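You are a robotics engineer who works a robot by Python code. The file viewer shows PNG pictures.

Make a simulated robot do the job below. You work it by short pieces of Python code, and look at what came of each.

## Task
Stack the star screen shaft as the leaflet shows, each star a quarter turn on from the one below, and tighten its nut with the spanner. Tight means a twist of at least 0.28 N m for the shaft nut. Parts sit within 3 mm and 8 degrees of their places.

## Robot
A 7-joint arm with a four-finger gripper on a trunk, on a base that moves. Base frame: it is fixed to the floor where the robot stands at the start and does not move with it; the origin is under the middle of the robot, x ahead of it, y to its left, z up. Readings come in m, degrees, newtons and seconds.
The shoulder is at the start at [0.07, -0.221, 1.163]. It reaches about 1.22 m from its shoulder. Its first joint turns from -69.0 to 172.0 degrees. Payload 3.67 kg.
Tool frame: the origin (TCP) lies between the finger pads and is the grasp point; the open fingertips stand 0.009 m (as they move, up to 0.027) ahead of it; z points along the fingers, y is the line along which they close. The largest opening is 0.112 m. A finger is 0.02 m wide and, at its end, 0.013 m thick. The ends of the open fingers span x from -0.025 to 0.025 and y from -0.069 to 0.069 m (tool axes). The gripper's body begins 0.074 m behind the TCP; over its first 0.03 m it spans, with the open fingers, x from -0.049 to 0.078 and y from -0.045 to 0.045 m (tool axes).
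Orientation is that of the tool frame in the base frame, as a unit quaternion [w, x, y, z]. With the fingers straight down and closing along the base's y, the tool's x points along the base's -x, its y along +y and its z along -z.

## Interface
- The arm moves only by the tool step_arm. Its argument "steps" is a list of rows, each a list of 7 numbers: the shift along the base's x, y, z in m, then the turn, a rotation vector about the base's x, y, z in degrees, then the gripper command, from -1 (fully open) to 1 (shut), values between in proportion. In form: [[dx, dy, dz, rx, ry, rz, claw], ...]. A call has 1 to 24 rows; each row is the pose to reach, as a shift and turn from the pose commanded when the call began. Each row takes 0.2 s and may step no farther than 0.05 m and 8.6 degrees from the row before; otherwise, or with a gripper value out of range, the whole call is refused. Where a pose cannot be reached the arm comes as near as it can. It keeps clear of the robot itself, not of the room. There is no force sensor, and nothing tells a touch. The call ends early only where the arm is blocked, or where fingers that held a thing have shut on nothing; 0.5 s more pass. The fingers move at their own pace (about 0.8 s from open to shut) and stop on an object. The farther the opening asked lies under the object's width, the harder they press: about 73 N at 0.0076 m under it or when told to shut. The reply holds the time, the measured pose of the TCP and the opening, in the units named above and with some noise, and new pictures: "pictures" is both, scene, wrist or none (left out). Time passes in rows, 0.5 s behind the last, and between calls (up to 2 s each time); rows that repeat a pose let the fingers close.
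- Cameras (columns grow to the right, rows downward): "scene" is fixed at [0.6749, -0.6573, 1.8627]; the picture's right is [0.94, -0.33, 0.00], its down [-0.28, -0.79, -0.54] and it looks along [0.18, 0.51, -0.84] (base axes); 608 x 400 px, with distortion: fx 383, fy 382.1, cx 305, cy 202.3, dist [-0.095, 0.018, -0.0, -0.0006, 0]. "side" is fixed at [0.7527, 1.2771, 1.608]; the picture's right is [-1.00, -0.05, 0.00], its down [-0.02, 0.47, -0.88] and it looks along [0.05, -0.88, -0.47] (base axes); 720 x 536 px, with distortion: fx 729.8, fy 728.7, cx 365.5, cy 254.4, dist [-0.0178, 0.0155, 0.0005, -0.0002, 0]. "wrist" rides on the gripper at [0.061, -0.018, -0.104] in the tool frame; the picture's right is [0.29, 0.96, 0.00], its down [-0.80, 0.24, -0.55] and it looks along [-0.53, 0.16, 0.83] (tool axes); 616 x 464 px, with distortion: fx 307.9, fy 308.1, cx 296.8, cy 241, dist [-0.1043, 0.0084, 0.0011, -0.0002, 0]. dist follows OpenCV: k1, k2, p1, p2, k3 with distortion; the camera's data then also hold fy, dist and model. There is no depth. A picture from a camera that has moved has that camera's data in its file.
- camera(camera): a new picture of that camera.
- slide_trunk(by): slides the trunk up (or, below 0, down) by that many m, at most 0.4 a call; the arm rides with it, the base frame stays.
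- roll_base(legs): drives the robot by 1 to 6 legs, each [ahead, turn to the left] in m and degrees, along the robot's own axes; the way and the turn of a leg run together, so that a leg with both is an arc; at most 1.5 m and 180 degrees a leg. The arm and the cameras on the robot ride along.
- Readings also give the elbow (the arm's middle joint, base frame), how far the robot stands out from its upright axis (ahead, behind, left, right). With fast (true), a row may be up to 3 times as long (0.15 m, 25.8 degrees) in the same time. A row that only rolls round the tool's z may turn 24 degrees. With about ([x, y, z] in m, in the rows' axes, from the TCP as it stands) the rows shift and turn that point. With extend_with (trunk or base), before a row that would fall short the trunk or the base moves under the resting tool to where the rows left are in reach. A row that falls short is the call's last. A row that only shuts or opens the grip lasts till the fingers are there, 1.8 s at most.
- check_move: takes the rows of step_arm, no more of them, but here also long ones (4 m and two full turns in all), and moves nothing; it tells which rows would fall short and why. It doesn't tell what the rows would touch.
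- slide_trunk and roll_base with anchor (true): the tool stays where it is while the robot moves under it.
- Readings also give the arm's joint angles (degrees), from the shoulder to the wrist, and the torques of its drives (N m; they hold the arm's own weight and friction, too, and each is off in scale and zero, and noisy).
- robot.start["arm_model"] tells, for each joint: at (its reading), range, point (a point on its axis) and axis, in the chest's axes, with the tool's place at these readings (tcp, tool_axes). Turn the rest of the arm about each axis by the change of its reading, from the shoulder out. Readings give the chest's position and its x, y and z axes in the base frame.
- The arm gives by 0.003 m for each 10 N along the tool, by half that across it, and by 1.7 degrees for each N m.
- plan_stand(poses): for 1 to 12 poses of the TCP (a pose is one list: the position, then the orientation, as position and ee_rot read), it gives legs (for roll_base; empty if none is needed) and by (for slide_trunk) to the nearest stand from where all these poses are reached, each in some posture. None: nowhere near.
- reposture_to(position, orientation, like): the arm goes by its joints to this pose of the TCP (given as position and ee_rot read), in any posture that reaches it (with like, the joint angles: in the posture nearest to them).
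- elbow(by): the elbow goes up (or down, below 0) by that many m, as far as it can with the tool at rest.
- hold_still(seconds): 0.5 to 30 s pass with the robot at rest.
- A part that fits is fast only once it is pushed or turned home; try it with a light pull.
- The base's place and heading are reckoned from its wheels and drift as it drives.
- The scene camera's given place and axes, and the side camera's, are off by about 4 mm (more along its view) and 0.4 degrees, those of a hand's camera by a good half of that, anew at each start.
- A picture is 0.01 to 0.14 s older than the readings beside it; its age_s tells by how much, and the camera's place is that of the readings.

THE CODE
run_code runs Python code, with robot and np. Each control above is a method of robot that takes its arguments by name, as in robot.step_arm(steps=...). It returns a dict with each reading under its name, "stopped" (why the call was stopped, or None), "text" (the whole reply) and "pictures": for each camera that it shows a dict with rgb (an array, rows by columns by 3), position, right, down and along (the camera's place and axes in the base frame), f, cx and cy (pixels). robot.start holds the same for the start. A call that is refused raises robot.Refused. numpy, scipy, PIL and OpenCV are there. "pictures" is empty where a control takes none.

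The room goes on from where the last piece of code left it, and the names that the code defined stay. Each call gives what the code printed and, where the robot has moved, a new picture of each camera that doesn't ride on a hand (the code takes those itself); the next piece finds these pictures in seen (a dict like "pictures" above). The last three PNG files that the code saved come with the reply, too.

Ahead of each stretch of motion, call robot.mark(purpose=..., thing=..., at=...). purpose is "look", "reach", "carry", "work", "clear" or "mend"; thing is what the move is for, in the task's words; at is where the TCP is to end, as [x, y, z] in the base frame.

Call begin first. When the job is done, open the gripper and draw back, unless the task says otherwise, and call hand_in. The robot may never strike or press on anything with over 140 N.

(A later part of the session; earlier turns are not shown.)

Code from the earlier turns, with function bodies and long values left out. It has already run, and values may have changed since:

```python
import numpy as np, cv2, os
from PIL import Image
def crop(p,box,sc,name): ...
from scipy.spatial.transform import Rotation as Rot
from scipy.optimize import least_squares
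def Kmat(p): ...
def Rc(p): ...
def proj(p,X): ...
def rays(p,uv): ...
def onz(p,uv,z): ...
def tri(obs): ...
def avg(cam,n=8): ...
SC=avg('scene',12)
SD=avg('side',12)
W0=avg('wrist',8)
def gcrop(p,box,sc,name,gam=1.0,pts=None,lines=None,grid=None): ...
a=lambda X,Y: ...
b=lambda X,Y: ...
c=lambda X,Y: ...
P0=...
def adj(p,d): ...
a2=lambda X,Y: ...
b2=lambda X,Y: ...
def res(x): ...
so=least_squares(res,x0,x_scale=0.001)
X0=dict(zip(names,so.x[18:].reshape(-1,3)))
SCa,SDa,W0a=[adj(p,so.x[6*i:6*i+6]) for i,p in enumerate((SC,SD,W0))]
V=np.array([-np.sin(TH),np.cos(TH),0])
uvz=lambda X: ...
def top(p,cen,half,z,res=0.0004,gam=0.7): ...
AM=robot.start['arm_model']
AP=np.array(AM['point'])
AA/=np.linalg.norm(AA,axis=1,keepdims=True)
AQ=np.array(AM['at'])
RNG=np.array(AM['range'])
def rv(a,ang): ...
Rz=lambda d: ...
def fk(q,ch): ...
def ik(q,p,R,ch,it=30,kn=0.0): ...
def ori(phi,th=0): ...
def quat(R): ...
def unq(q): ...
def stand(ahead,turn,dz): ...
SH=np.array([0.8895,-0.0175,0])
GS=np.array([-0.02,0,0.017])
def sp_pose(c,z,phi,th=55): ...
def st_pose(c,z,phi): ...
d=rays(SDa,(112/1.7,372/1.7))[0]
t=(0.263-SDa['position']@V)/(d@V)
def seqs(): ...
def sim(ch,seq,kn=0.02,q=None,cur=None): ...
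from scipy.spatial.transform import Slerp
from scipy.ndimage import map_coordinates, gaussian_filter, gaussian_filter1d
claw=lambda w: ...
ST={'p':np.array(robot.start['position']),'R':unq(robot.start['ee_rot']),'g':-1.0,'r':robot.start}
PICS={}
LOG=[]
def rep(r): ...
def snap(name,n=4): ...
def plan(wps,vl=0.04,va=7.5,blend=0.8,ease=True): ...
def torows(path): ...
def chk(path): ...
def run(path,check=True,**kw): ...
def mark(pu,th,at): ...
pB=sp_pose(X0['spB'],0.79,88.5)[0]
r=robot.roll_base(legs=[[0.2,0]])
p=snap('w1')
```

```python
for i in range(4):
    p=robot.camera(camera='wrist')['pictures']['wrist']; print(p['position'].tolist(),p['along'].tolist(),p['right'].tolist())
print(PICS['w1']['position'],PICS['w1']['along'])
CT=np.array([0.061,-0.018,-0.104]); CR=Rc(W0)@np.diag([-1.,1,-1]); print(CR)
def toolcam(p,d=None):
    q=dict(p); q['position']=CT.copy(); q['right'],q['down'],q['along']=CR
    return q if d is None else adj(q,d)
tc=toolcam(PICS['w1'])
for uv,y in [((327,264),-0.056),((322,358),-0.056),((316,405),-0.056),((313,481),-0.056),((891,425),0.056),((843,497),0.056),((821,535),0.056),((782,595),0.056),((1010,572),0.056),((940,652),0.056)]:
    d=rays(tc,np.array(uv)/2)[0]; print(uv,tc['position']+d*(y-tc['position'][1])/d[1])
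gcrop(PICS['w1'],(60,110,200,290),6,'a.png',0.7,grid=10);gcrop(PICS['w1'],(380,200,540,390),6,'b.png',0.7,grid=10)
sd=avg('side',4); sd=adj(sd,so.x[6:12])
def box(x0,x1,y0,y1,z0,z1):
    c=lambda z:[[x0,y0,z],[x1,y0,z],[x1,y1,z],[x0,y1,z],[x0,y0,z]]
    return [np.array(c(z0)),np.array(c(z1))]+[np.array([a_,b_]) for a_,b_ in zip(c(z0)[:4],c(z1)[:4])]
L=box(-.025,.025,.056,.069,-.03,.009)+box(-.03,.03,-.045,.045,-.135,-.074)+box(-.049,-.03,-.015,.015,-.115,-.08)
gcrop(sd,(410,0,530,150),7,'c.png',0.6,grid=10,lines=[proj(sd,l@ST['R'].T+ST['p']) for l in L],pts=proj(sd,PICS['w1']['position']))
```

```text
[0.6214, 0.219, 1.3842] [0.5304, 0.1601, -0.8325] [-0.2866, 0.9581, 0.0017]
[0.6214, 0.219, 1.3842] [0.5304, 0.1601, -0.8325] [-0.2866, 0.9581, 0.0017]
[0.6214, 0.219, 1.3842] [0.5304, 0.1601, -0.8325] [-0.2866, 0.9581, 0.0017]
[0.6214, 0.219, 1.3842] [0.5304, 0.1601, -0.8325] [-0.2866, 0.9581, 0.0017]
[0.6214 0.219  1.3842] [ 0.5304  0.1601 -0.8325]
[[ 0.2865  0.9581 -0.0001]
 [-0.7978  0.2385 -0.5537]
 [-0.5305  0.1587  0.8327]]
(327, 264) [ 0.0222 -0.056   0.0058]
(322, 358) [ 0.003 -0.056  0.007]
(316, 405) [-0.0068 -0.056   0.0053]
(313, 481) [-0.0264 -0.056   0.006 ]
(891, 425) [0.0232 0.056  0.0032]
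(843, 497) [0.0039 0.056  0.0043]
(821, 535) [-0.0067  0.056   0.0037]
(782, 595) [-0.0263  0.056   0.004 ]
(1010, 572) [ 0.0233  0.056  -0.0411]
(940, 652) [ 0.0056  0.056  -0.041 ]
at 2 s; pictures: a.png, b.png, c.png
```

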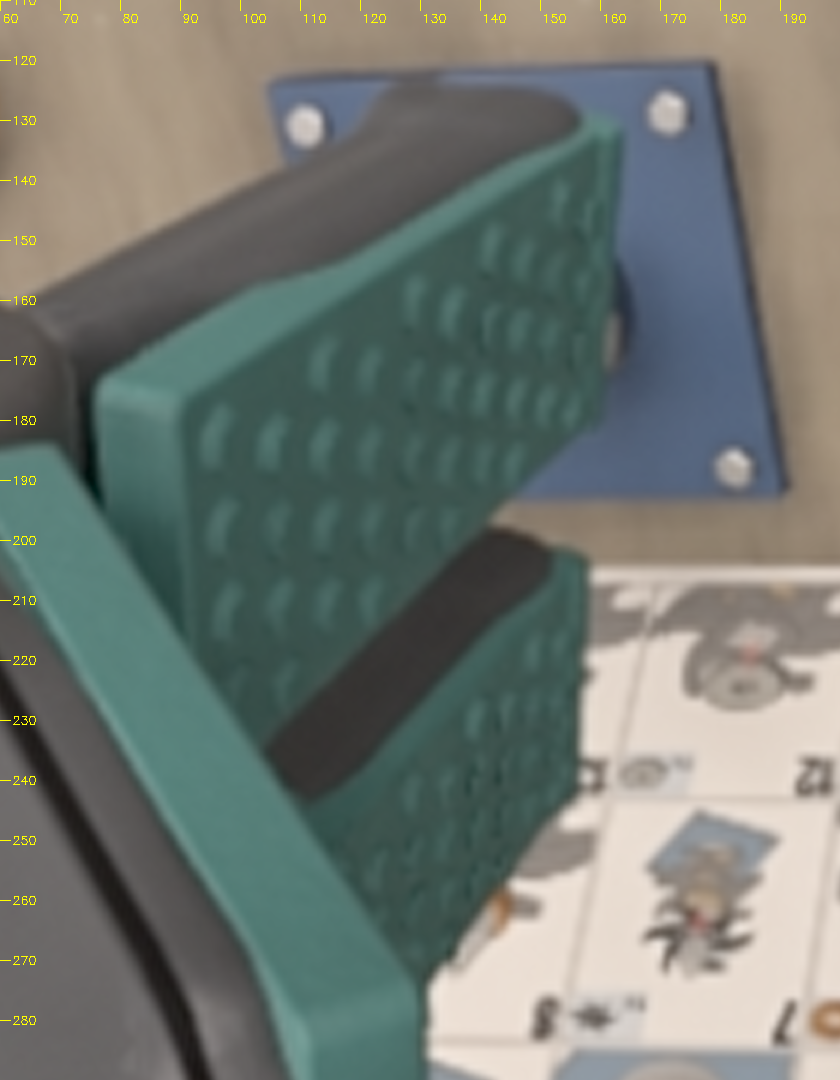

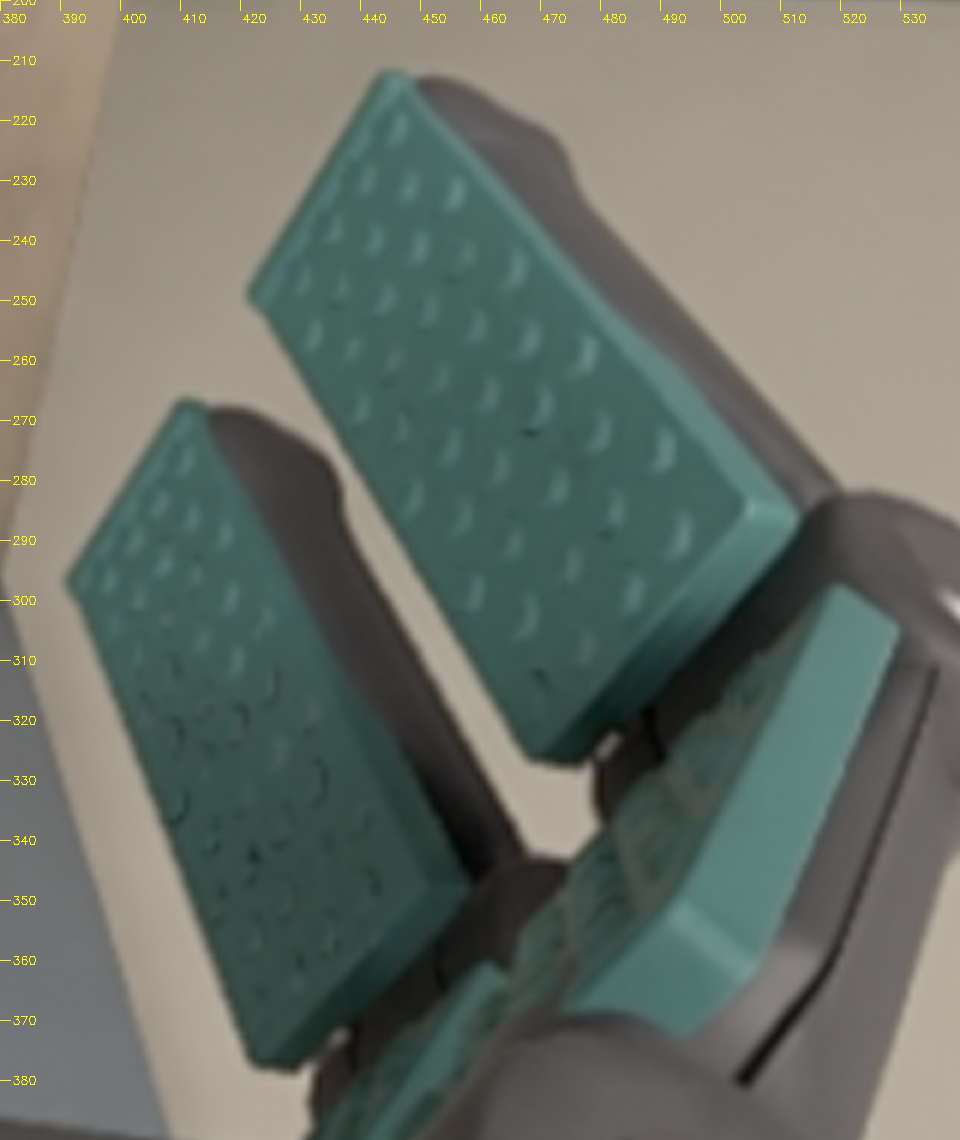

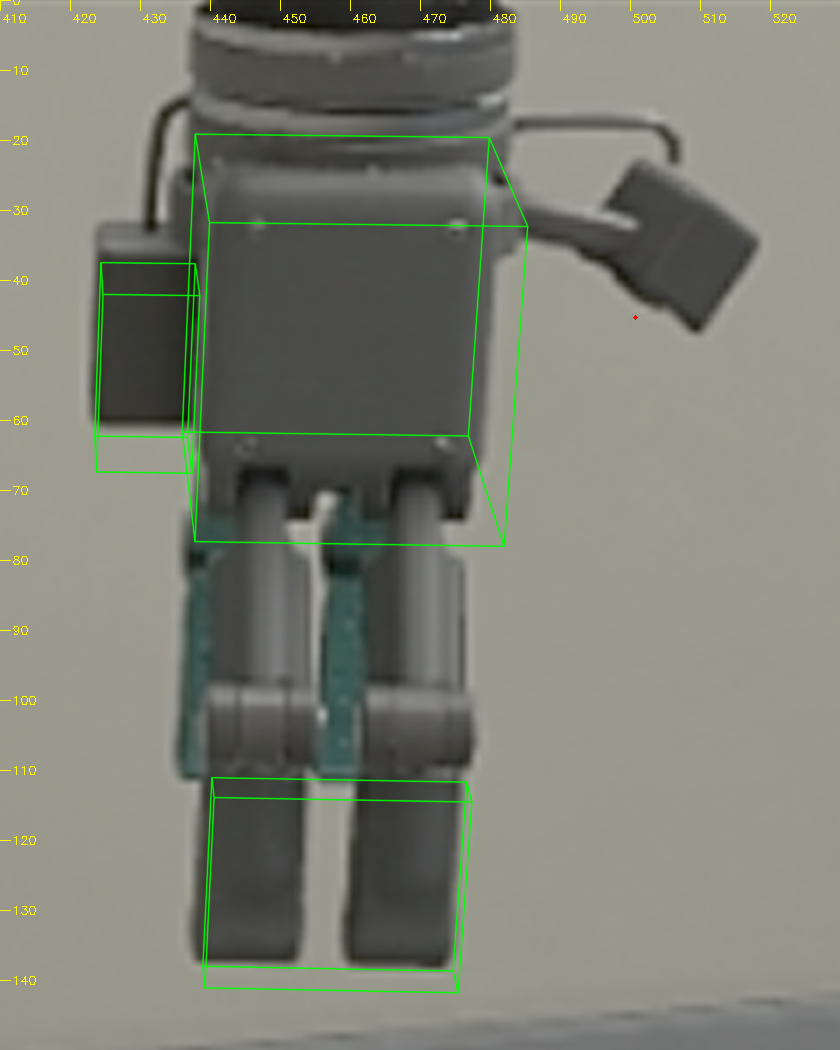

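```python
CT=np.array([0.0609,-0.0182,-0.104])
def tcp_of(p):
    R=Rc(p).T@CR; return np.array(p['position'])-R@CT,R
print(tcp_of(PICS['w0'])[0],tcp_of(PICS['w1'])[0])
ST['p'],ST['R']=tcp_of(PICS['w1'])
path=plan([([0.775,-0.07,1.12],ori(135,15),claw(0.096))])
print(len(path),chk(path))
mark('reach','first spacer',pB)
run(path); p=snap('w2'); print(tcp_of(p)[0]-ST['p'],np.degrees(Rot.from_matrix(tcp_of(p)[1]@ST['R'].T).as_rotvec()))
gcrop(p,(0,0,616,464),2,'a.png',0.8);
```

```text
[0.4849 0.2358 1.2808] [0.6823 0.2374 1.2802]
11 every row is in reach
t 4.5 stop None p [0.7693, -0.0712, 1.1204] err mm [-5.7 -1.2  0.4] deg [-0.1   0.11 -0.19] w 0.0961 
  q [155.3, 17.8, 27.6, 117.4, -15.4, -54.6, 76.4] tq [33.5, -0.07, 7.63, -12.69, 0.46, -0.05, 0.07] chest [0.1929, -0.0001, 1.1624]
[-0.0042 -0.0002  0.0008] [-0.0978  0.0703  0.008 ]
at 4 s; pictures: scene, side, a.png
```

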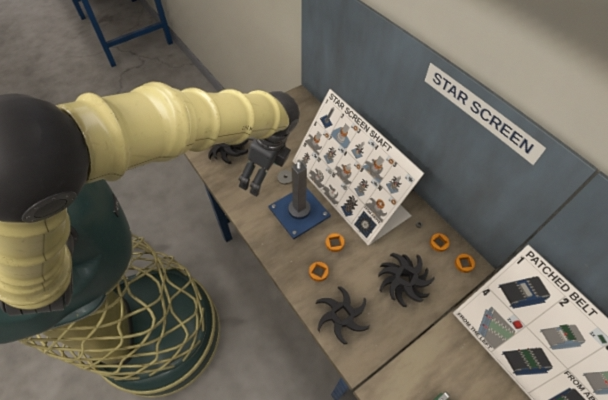

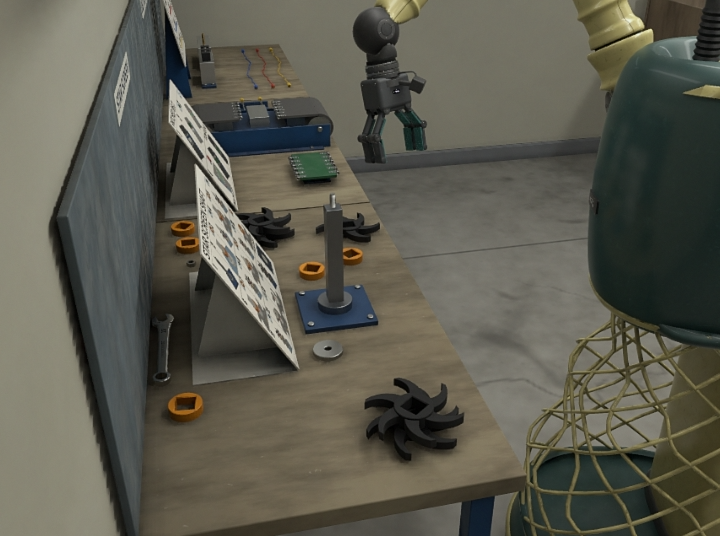

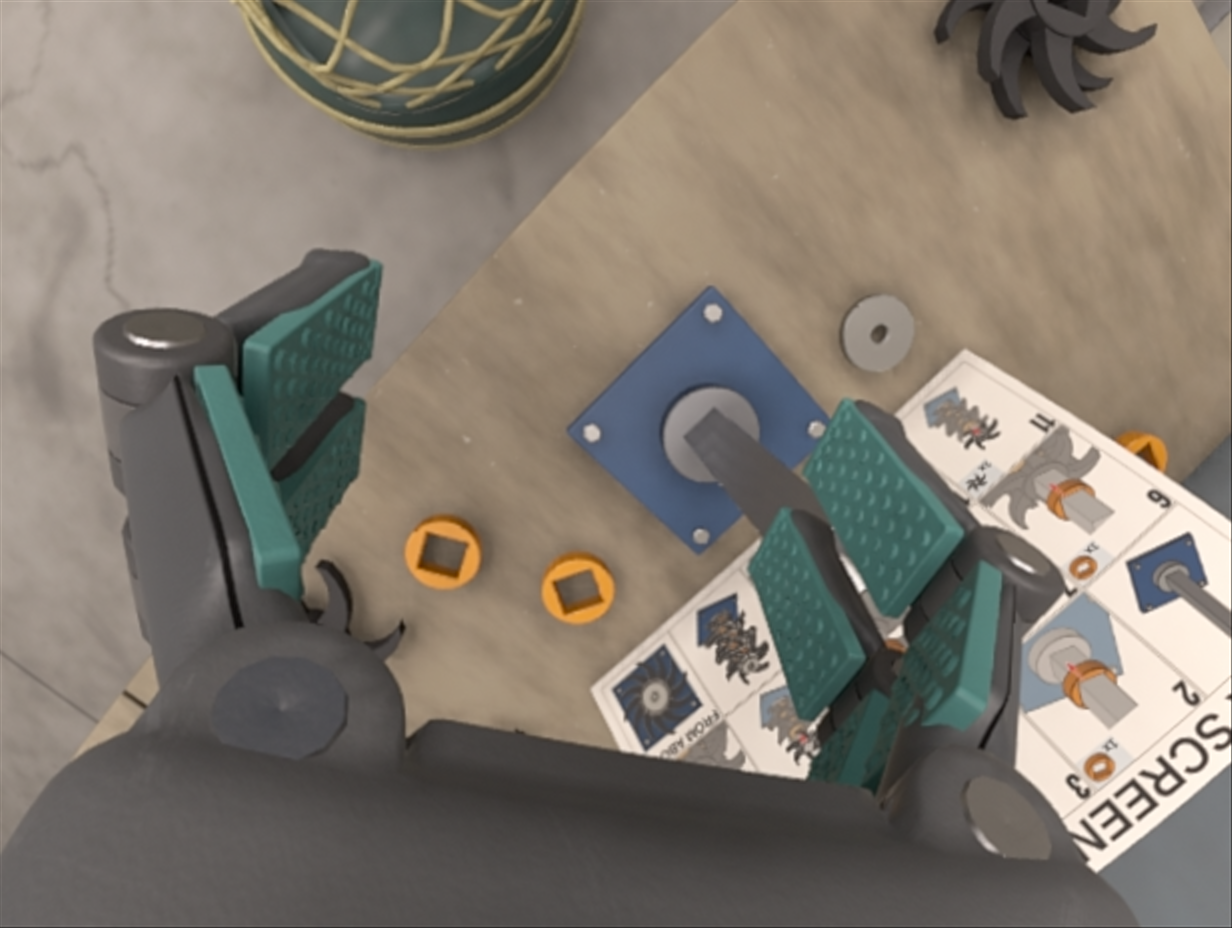

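```python
ph=sp_pose(X0['spB'],0.855,88.5)[0]
path=plan([([0.835,-0.21,0.96],ori(100,45),claw(0.08)),(ph,ori(88.5,55),claw(0.078))])
print(len(path),chk(path))
run(path); p=snap('w3'); print(tcp_of(p)[0]-ST['p'],np.degrees(Rot.from_matrix(tcp_of(p)[1]@ST['R'].T).as_rotvec()))
gcrop(p,(0,0,616,464),2,'a.png',0.8);
```

```text
11 every row is in reach
t 7.8 stop None p [0.8678, -0.2432, 0.8813] err mm [-5.5  1.4  0.2] deg [-0.27  0.17  0.13] w 0.0771 
  q [123.8, 52.5, 24.0, 107.2, 2.9, -39.6, 66.5] tq [40.78, -8.92, 14.71, -2.48, 0.86, -0.53, 0.22] chest [0.1933, -0.0006, 1.1623]
[-0.0043  0.0011  0.0011] [-0.2008  0.1794  0.3547]
at 8 s; pictures: scene, side, a.png
```

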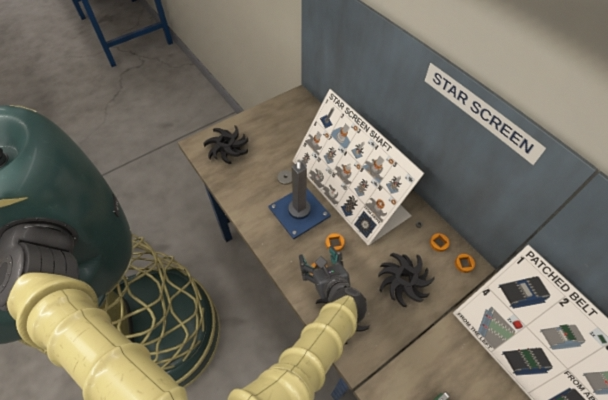

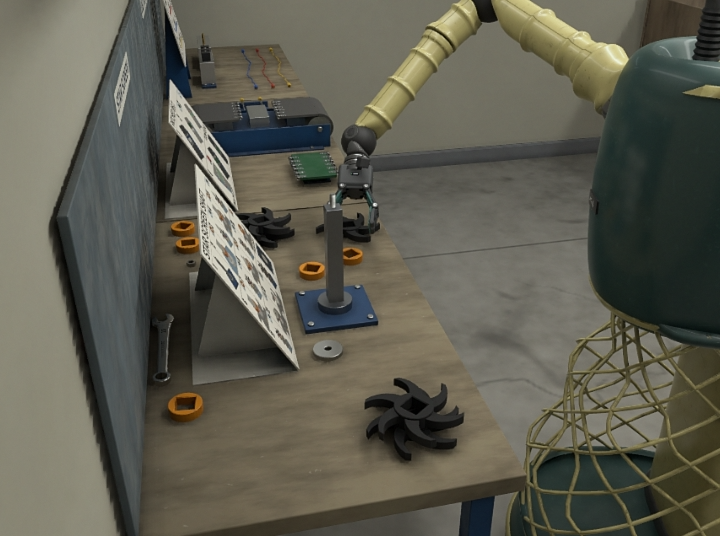

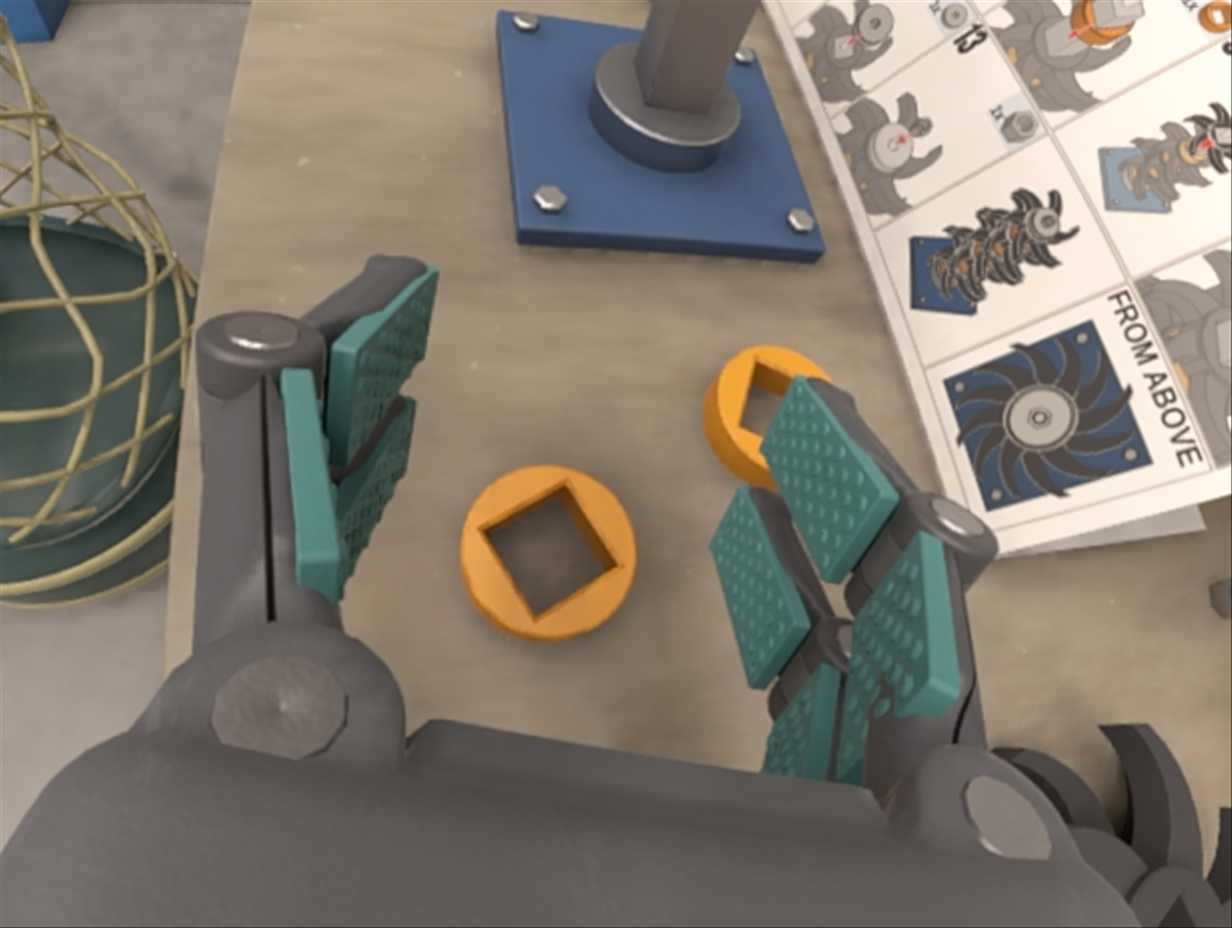

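```python
ST['p']=ST['p']+np.array([-0.0043,0.0006,0.001])
gcrop(PICS['w3'],(220,220,330,330),9,'a.png',0.8,grid=10)
gcrop(PICS['w3'],(240,0,420,140),6,'b.png',0.7,grid=10)
def planeview(p,O,ex,ey,w,h,res,gam=0.7):
    xx,yy=np.meshgrid(np.arange(int(w/res))*res,np.arange(int(h/res))*res)
    uv=proj(p,O+xx.reshape(-1,1)*ex+yy.reshape(-1,1)*ey).astype(np.float32).reshape(*xx.shape,2)
    im=cv2.remap(p.get('f32',p['rgb']).astype(np.float32),uv[...,0],uv[...,1],cv2.INTER_CUBIC)
    return (255*(np.clip(im,0,255)/255)**gam).astype(np.uint8)
ey=X0['leafBL']-X0['leafTL'];ey/=np.linalg.norm(ey)
Image.fromarray(planeview(PICS['w3'],X0['leafTL']-V*0.15+ey*0.18,-V,ey,0.29,0.13,0.0002,0.55)).save('c.png')
```

```text
at 8 s; pictures: a.png, b.png, c.png
```

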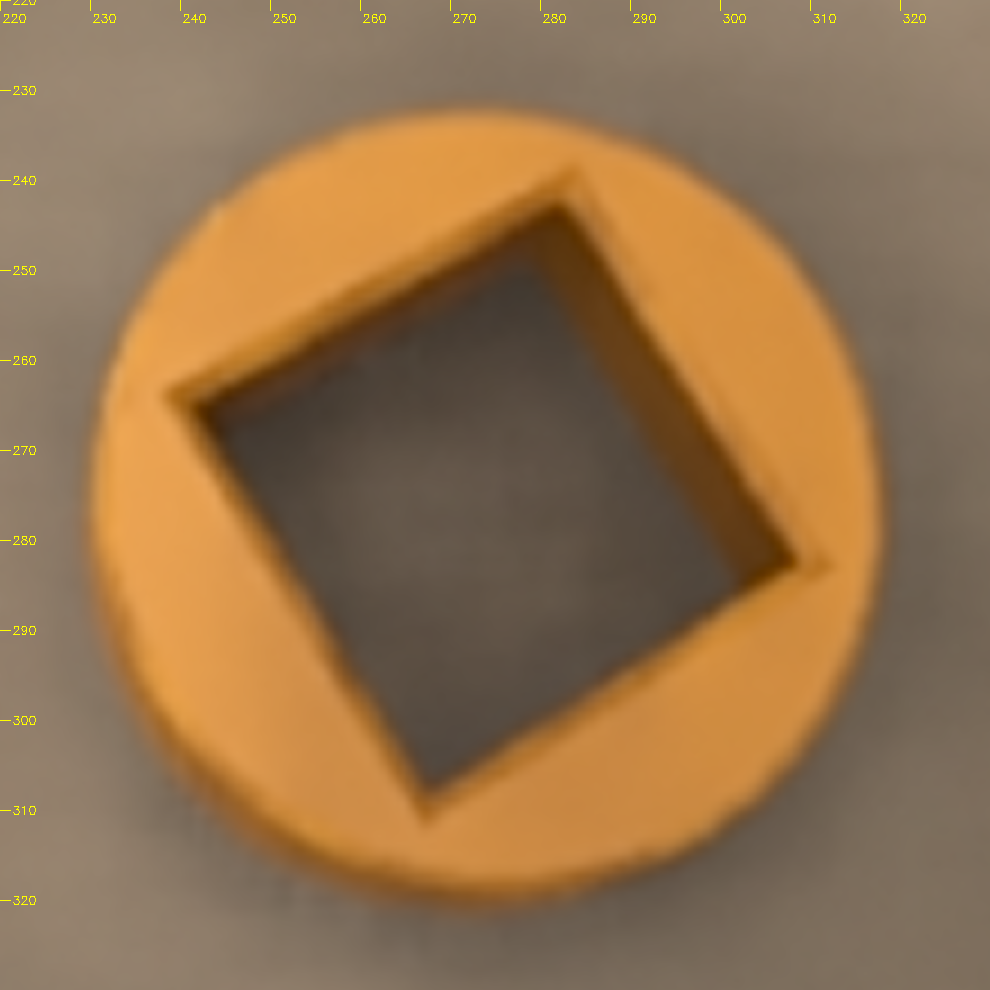

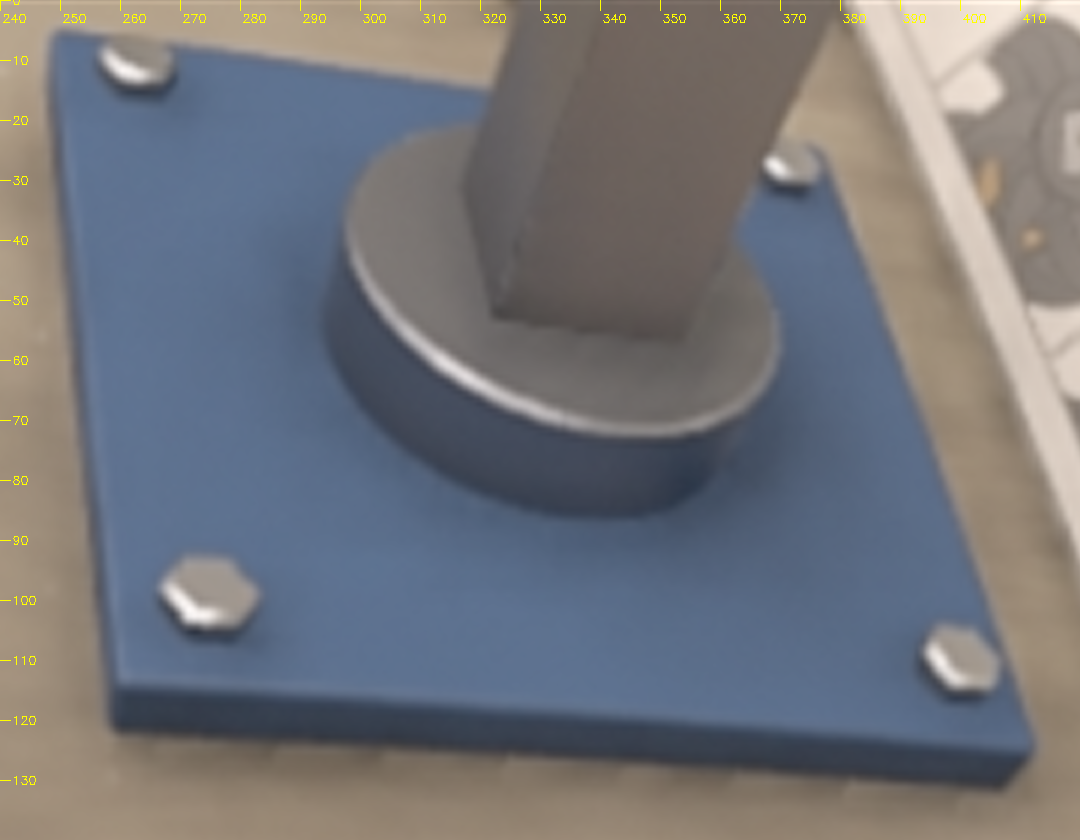

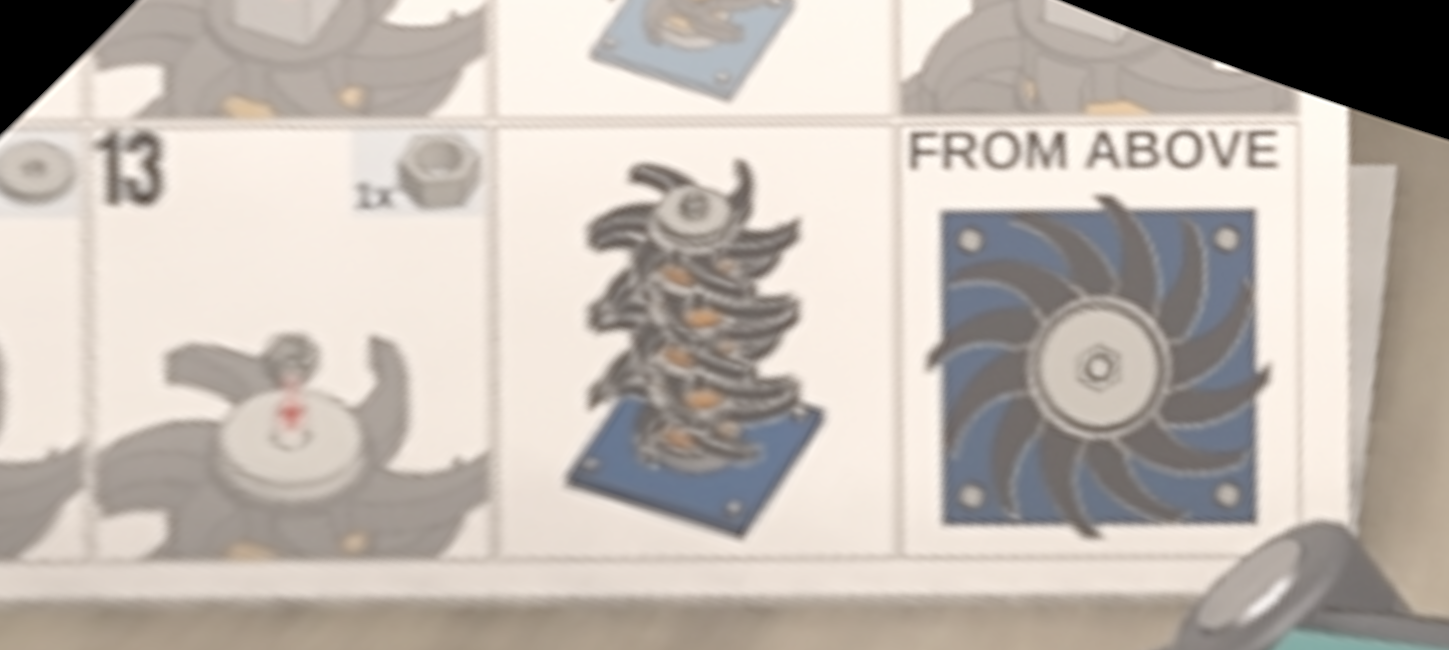

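```python
PICS['SC']=SC;PICS['SD']=SD
PAR={};PRI={}
def setp(k,v,s=None):
    PAR[k]=np.atleast_1d(np.array(v,float)).copy()
    if s is not None: PRI[k]=(PAR[k].copy(),np.broadcast_to(np.array(s,float),PAR[k].shape).copy())
D=np.radians
setp('ext',np.zeros(6),[.002,.002,.003,D(.2),D(.2),D(.2)])
for k in('SC','SD'): setp('c_'+k,np.zeros(6),[.006]*3+[D(.4)]*3)
PAR['c_SC']=so.x[:6].copy();PAR['c_SD']=so.x[6:12].copy()
def tool_of(n,A=None):
    A=A or PAR; P,R=tcp_of(PICS[n]); d=A.get('c_'+n)
    if d is None: return P,R
    return P+d[:3],Rot.from_rotvec(d[3:]).as_matrix()@R
def cam(n,A=None):
    A=A or PAR; p=PICS[n]
    if n[:2] in('SC','SD'): return adj(p,A['c_'+n[:2]])
    P,R=tool_of(n,A); e=A['ext']; q=dict(p); q['position']=P+R@(CT+e[:3]); q['right'],q['down'],q['along']=CR@Rot.from_rotvec(e[3:]).as_matrix().T@R.T; return q
def addpic(n): setp('c_'+n,np.zeros(6),[.0003]*3+[D(.05)]*3)
for n in('w1','w2','w3'): addpic(n)
def chan(n,c):
    p=PICS[n]; k='ch'+str(c)
    if k not in p: p[k]=gaussian_filter(p['f32']@np.array(c,np.float32),0.5)
    return p[k]
GRAY=(.33,.34,.33);ORG=(1,0,-1);RED=(1,0,0)
class E:
    def __init__(s,pic,fn,ts,ch=GRAY,sign=0,thr=3,sig=0.3,tag=''): s.pic,s.fn,s.ts,s.ch,s.sign,s.thr,s.sig,s.tag=pic,fn,np.array(ts,float),ch,sign,thr,sig,tag
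    def find(s,rad):
        c=cam(s.pic); u=proj(c,s.fn(PAR,s.ts)); t=proj(c,s.fn(PAR,s.ts+1e-4))-u; t/=np.linalg.norm(t,axis=1,keepdims=True)
        n=np.c_[-t[:,1],t[:,0]]   # right-hand side of travel in the picture (outward for a ccw curve seen from above)
        o=np.arange(-rad-.5,rad+.51,0.1); q=u[:,None]+o[None,:,None]*n[:,None]
        v=map_coordinates(chan(s.pic,s.ch),[q[...,1],q[...,0]],order=3,mode='nearest'); g=(v[:,10:]-v[:,:-10]); o=o[5:-5]
        g=np.abs(g) if s.sign==0 else g*s.sign; i=g.argmax(1); H,W=PICS[s.pic]['rgb'].shape[:2]
        ok=(g.max(1)>s.thr)&(i>0)&(i<len(o)-1)&(u[:,0]>2)&(u[:,1]>2)&(u[:,0]<W-3)&(u[:,1]<H-3)
        m=PICS[s.pic].get('mask')
        if m is not None: ok&=~m[np.clip(u[:,1].round().astype(int),0,H-1),np.clip(u[:,0].round().astype(int),0,W-1)]
        s.t=s.ts[ok]; s.n=n[ok]; s.m=(u+o[i][:,None]*n)[ok]
    def res(s,A,c):
        if not len(s.t): return np.zeros(0)
        return ((proj(c,s.fn(A,s.t))-s.m)*s.n).sum(1)/s.sig
class Pt:
    def __init__(s,pic,fn,uv,sig=0.4,tag=''): s.pic,s.fn,s.m,s.sig,s.tag=pic,fn,np.array([uv],float),sig,tag
    def find(s,r): pass
    def res(s,A,c): return (proj(c,s.fn(A))-s.m).ravel()/s.sig
def fit(obs,free,rads=(3,2,1.5),show=True):
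    ix=np.cumsum([0]+[len(PAR[k]) for k in free]); pn={o.pic for o in obs}
    def f(x):
        A=dict(PAR); A.update({k:x[ix[i]:ix[i+1]] for i,k in enumerate(free)}); cs={n:cam(n,A) for n in pn}
        r=np.concatenate([o.res(A,cs[o.pic]) for o in obs]); r=np.sign(r)*np.sqrt(4*np.log1p(r*r/4))
        return np.concatenate([r]+[(A[k]-PRI[k][0])/PRI[k][1] for k in free if k in PRI])
    for rad in rads:
        for o in obs:o.find(rad)
        s_=least_squares(f,np.concatenate([PAR[k] for k in free]),x_scale='jac',max_nfev=30)
        PAR.update({k:s_.x[ix[i]:ix[i+1]].copy() for i,k in enumerate(free)})
    sd_=np.sqrt(np.diag(np.linalg.pinv(s_.jac.T@s_.jac)))
    if show:
        print('rms',np.sqrt(np.mean(s_.fun**2)).round(2),len(s_.fun))
        for i,k in enumerate(free):
            if show is True or k in show: print(' ',k,(PAR[k]*1000).round(2).tolist(),'+-',(sd_[ix[i]:ix[i+1]]*1000).round(2).tolist())
def view(obs,n,box,sc,name,gam=0.7,extra=()):
    c=cam(n); L=[proj(c,o.fn(PAR,np.linspace(o.ts.min(),o.ts.max(),40))) for o in obs if o.pic==n and isinstance(o,E)]+[proj(c,e) for e in extra]
    pts=[m for o in obs if o.pic==n for m in getattr(o,'m',[])]
    return gcrop(PICS[n],box,sc,name,gam,pts=pts,lines=L,grid=20)
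def circ(c,r,z,t): return np.c_[c[0]+r*np.cos(t),c[1]+r*np.sin(t),np.full(len(t),z)]
def sq(c,a,yaw,z,k,t):
    f=yaw+k*np.pi/2; return np.c_[c[0]+a/2*(np.cos(f)-t*np.sin(f)),c[1]+a/2*(np.sin(f)+t*np.cos(f)),np.full(len(t),z)]
setp('zt',0.7805);setp('sh',[0.8895,-0.0165,D(16)]);setp('plate',[0.15,0.010,0.122,0.0145]) # side, thickness, bolt pitch, bolt top
setp('spd',[0.029,0.018,0.032],[.003,.002,.003]) # radius,height,hole
for k,y in dict(spA=-8,spB=43.5,spC=16,spD=-10,spE=9).items(): setp(k,[*X0[k][:2],D(y)])
setp('wa',X0['washer'][:2]);setp('wad',[0.028,0.006],[.003,.003])
CH=0.0015
def spacer_obs(n,k,hole=True,sig=0.3):
    c=cam(n)['position']; d=c[:2]-PAR[k][:2]; az=np.arctan2(d[1],d[0]); h=np.arccos(min(1,0.029/np.linalg.norm(d))); N=24
    o=[E(n,lambda A,t:circ(A[k],A['spd'][0],A['zt'][0]+A['spd'][1]-0.0003,t),np.linspace(az+h+.15,az+2*np.pi-h-.15,N),ORG,-1,12,sig)]
    if h>0.4:o.append(E(n,lambda A,t:circ(A[k],A['spd'][0],A['zt'][0]+0.0003,t),np.linspace(az-h+.15,az+h-.15,N//2),ORG,-1,8,sig))
    if hole:
        for j in range(4):
            f=PAR[k][2]+j*np.pi/2
            if (d@[np.cos(f),np.sin(f)]-0.016)/(c[2]-0.8)<0.7: o.append(E(n,lambda A,t,j=j:sq(A[k],A['spd'][2],A[k][2],A['zt'][0]+A['spd'][1]-CH,j,t),np.linspace(-.7,.7,7),RED,1,10,sig))
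    return o
def plate_obs(n,rng):
    c=cam(n)['position']; o=[]
    for j,(t0,t1) in rng:
        f=PAR['sh'][2]+j*np.pi/2; near=(c[:2]-PAR['sh'][:2])@[np.cos(f),np.sin(f)]>0.075
        o.append(E(n,lambda A,t,j=j,near=near:sq(A['sh'],A['plate'][0],A['sh'][2],A['zt'][0]+(0.0003 if near else A['plate'][1]-0.0003),j,t),np.linspace(t0,t1,int((t1-t0)*8)+2),ORG,1,5))
    return o
def bolt(a,b): return lambda A:np.r_[A['sh'][:2]+(Rz(np.degrees(A['sh'][2]))[:2,:2]@[a,b])*A['plate'][2]/2,A['zt'][0]+A['plate'][3]]
pts=[Pt('w3',bolt(-1,-1),(240+211/6,586/6)),Pt('w3',bolt(1,-1),(240+964/6,655/6)),Pt('w3',bolt(-1,1),(240+138/6,58/6)),Pt('w3',bolt(1,1),(240+792/6,160/6)),
 Pt('w2',bolt(-1,1),(713/2,313/2),.6),Pt('w2',bolt(-1,-1),(592/2,433/2),.6),Pt('w2',bolt(1,-1),(701/2,537/2),.6),Pt('w2',bolt(1,1),(817/2,430/2),.6),
 Pt('w1',bolt(-1,-1),(60+305/6,110+126/6)),Pt('w1',bolt(-1,1),(60+667/6,110+113/6)),Pt('w1',bolt(1,1),(60+733/6,110+468/6))]
for k,(a_,b_) in {'bolt-+':(-1,1),'bolt--':(-1,-1),'bolt+-':(1,-1),'bolt++':(1,1)}.items():
    for p,uv in P0[k]:
        if p is not W0: pts.append(Pt('SC' if p is SC else 'SD',bolt(a_,b_),uv,.6))
extra={'leafBL':[('w1',(493/2,409/2)),('w2',(965/2,349/2))],'leafBR':[('w2',(591/2,688/2))],'leafTL':[('w1',(469/2,700/2))],'leafTR':[('w1',(42/2,679/2))],'tabFL':[('w1',(854/2,101/2))],'footL':[('w1',(505/2,547/2))],'footR':[('w3',(1205/2,530/2))],'stud':[],'starL':[('w1',(690/2,267/2))]}
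for k,l in extra.items():
    setp('X'+k,X0[k])
    for n,uv in l+[('SC' if p is SC else 'SD',uv) for p,uv in P0[k] if p is not W0]: pts.append(Pt(n,lambda A,k=k:A['X'+k],uv,.7))
XK=['X'+k for k in extra]
spc=lambda k:(lambda A:np.r_[A[k][:2],A['zt'][0]+0.018])
pts0=[Pt('w3',spc('spB'),(274.3,275),1),Pt('w2',spc('spB'),(442/2,556/2),1),Pt('w2',spc('spA'),(577/2,592/2),1),Pt('w1',spc('spB'),(82/2,255/2),1)]+[Pt('SC' if p is SC else 'SD',spc(k),uv,1) for k in('spA','spB','spC','spD','spE') for p,uv in P0[k] if p is not W0]
CAMS=['ext','c_SC','c_SD','c_w1','c_w2','c_w3'];SPS=['spA','spB','spC','spD','spE']
for k in SPS: PRI[k]=(PAR[k].copy(),np.array([.05,.05,.5]))
PRI['plate']=(PAR['plate'].copy(),np.full(4,.003))
fit(pts+pts0,CAMS+['zt','sh','plate']+SPS+XK,rads=(1,),show=['ext','zt','sh','spB'])
OB=pts+spacer_obs('w3','spB')+spacer_obs('w2','spB')+spacer_obs('w2','spA')+spacer_obs('w1','spB',False)+spacer_obs('w1','spE',True,.5)
for k in SPS[:4]: OB+=spacer_obs('SC',k,True,.6)
for k in ('spA','spD','spE'): OB+=spacer_obs('SD',k,False,.5)
OB+=plate_obs('w3',[(0,(-.9,.7)),(1,(.2,.6)),(2,(-.9,.9)),(3,(-.9,.9))])+plate_obs('w2',[(0,(-.9,-.45)),(1,(-.6,.9)),(2,(-.9,.9)),(3,(-.9,.9))])+plate_obs('w1',[(0,(.1,.9)),(1,(-.9,.9)),(2,(-.9,0))])
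OB+=plate_obs('SC',[(0,(-.9,.6)),(2,(-.9,.9)),(3,(-.9,.9)),(1,(0,.9))])+plate_obs('SD',[(0,(-.9,.9)),(1,(-.9,.9)),(2,(-.9,.9)),(3,(.2,.9))])
fit(OB,CAMS+['zt','sh','plate','spd']+SPS+XK,show=CAMS+['zt','sh','plate','spd','Xstud']+SPS)
view(OB,'w3',(200,0,440,340),3.5,'a.png');view(OB,'w2',(190,130,430,330),4.5,'b.png');
```

```text
rms 0.41 169
  ext [1.73, -0.17, 1.84, 2.14, 3.86, 3.75] +- [1.24, 1.51, 1.61, 1.83, 2.08, 1.99]
  zt [781.46] +- [2.09]
  sh [888.46, -12.39, 278.68] +- [1.45, 1.11, 3.1]
  spB [872.72, -237.64, 759.22] +- [1.63, 1.25, 500.0]
rms 0.57 1018
  ext [0.98, 1.36, 4.02, 2.99, 3.85, 1.96] +- [0.9, 1.12, 1.28, 1.05, 1.27, 1.32]
  c_SC [1.81, 7.4, 0.0, 1.83, -10.52, 2.69] +- [3.16, 3.11, 3.32, 2.73, 2.67, 1.87]
  c_SD [-0.03, -1.03, 0.57, -1.56, 0.99, 5.08] +- [2.81, 2.77, 2.38, 0.98, 1.16, 1.75]
  c_w1 [-0.24, -0.06, 0.23, -1.07, 0.31, -0.34] +- [0.29, 0.29, 0.28, 0.72, 0.76, 0.69]
  c_w2 [0.23, -0.1, -0.2, -0.69, -0.96, -0.49] +- [0.27, 0.28, 0.26, 0.78, 0.78, 0.66]
  c_w3 [0.0, 0.14, -0.03, 1.04, -0.85, -0.09] +- [0.29, 0.29, 0.28, 0.8, 0.8, 0.67]
  zt [781.04] +- [1.39]
  sh [889.55, -11.85, 281.56] +- [1.15, 0.78, 1.69]
  plate [147.91, 10.96, 121.55, 15.51] +- [0.31, 0.28, 0.36, 0.28]
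  spd [28.71, 16.09, 32.96] +- [0.09, 0.22, 0.11]
  spA [956.94, -160.54, -191.81] +- [1.28, 0.83, 13.23]
  spB [875.01, -235.24, 741.53] +- [1.18, 0.82, 5.45]
  spC [1273.78, -270.93, 310.77] +- [1.97, 1.35, 50.5]
  spD [1312.62, -361.79, -241.3] +- [2.05, 1.45, 49.45]
  spE [1114.95, 321.6, 197.14] +- [1.61, 1.21, 39.61]
  Xstud [889.5, -14.73, 1044.53] +- [1.72, 2.29, 1.89]
at 8 s; pictures: a.png, b.png
```

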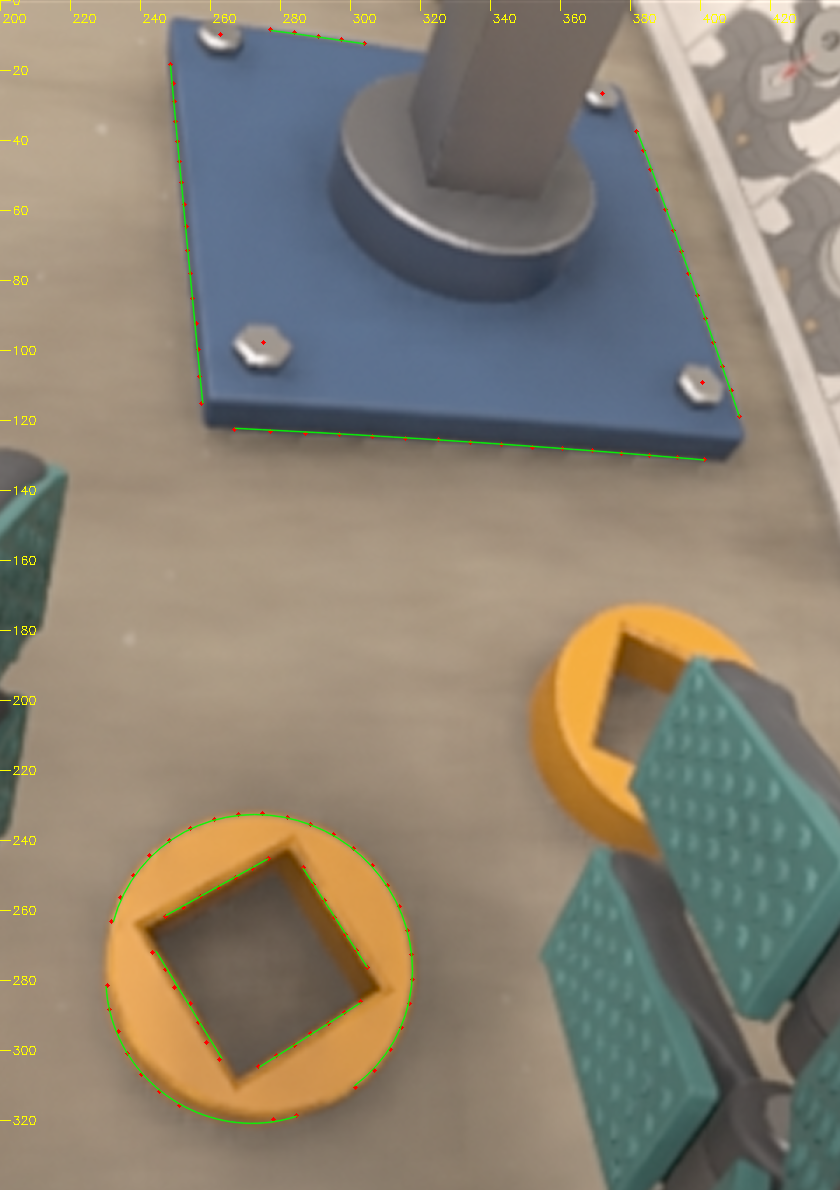

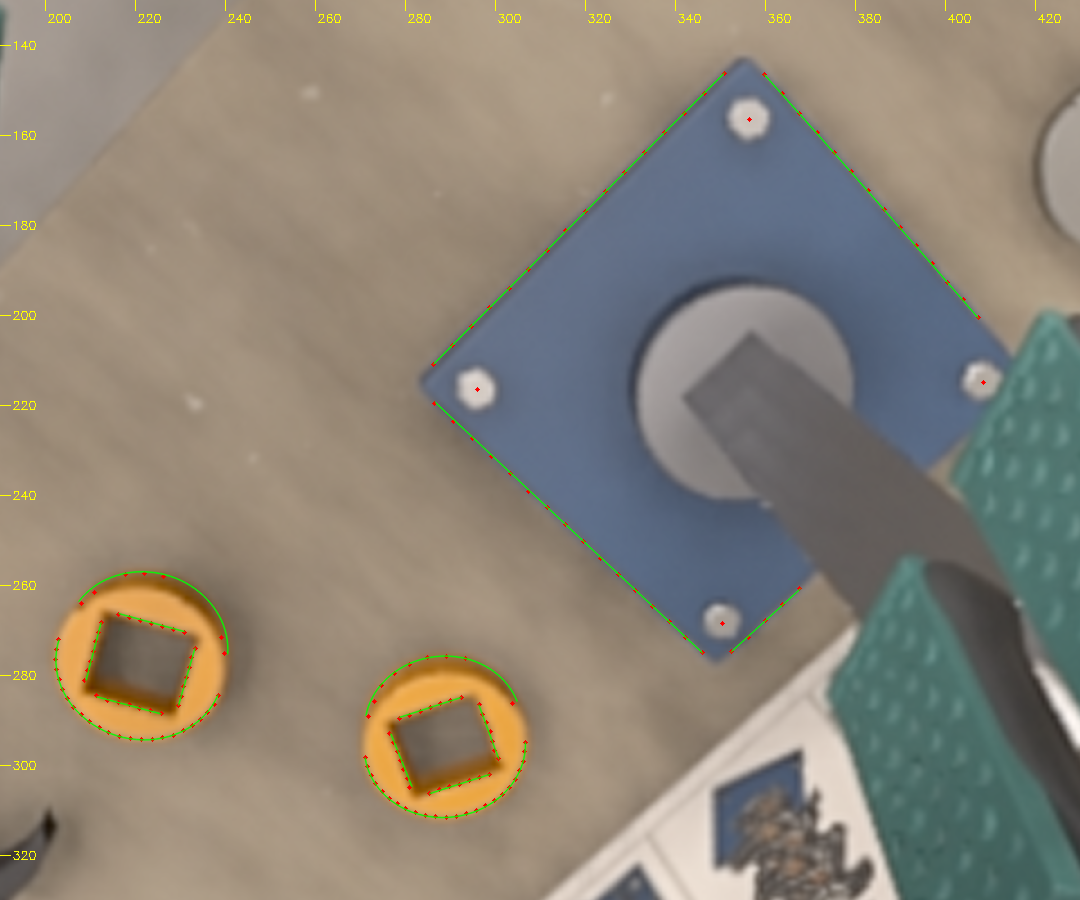

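```python
GRN=(-1,1,0)
def intool(n,f): 
    def g(A,t):
        P,R=tool_of(n,A); return f(A,t)@R.T+P
    return g
def seg(a,b,t): a=np.array(a,float);b=np.array(b,float); return a+(b-a)*t[:,None]
setp('padin',[0.0003],[0.0003])
def pad_obs(n,tip):
    setp('tip_'+n,[tip,0],[.005,.0003]); o=[]; w=PICS[n]['w']
    for s_ in(-1,1):
        y=lambda A,s_=s_:s_*(w/2+A['tip_'+n][1]); z=lambda A:A['tip_'+n][0]
        for x in(0.005,-0.025):
            o.append(E(n,intool(n,lambda A,t,x=x,y=y:seg([x+A['padin'][0],y(A),z(A)-.002],[x+A['padin'][0],y(A),z(A)-(.012 if x>0 and y(A)<0 else .025)],t)),np.linspace(0,1,8),RED,0,6))
            o.append(E(n,intool(n,lambda A,t,x=x,y=y:seg([x+.003,y(A),z(A)-A['padin'][0]],[x+.017,y(A),z(A)-A['padin'][0]],t)),np.linspace(0,1,6),RED,0,6))
    return o
OP=pad_obs('w1',.008)+pad_obs('w2',.015)+pad_obs('w3',.020)
fit(OP,['tip_w1','tip_w2','tip_w3'],rads=(6,4),show=False)
ALL=CAMS+['zt','sh','plate','spd']+SPS+XK+['padin','tip_w1','tip_w2','tip_w3']
fit(OB+OP,ALL,rads=(4,2,1.5),show=['ext','c_w1','c_w2','c_w3','zt','sh','spd','spB','padin','tip_w1','tip_w2','tip_w3'])
view(OP,'w1',(100,110,520,390),3,'a.png');view(OP,'w3',(140,110,480,370),3.5,'b.png');
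```

```text
rms 0.7 1179
  ext [1.48, 0.14, 3.46, 4.88, 5.56, -2.33] +- [0.34, 0.12, 0.99, 0.73, 0.84, 0.56]
  c_w1 [-0.45, 0.01, 0.18, 0.0, 1.0, -1.04] +- [0.28, 0.28, 0.28, 0.64, 0.71, 0.64]
  c_w2 [0.41, -0.32, -0.08, -1.28, -1.63, -1.0] +- [0.26, 0.27, 0.25, 0.75, 0.75, 0.64]
  c_w3 [0.05, 0.31, -0.09, 0.64, -0.24, 0.07] +- [0.28, 0.29, 0.27, 0.77, 0.77, 0.65]
  zt [782.64] +- [0.6]
  sh [887.57, -12.03, 285.85] +- [0.35, 0.45, 1.09]
  spd [28.62, 16.02, 32.87] +- [0.08, 0.22, 0.1]
  spB [873.98, -235.03, 745.36] +- [0.3, 0.68, 5.3]
  padin [0.26] +- [0.27]
  tip_w1 [11.06, 0.81] +- [0.96, 0.11]
  tip_w2 [18.55, 0.88] +- [0.97, 0.09]
  tip_w3 [24.31, 0.73] +- [0.97, 0.08]
at 8 s; pictures: a.png, b.png
```

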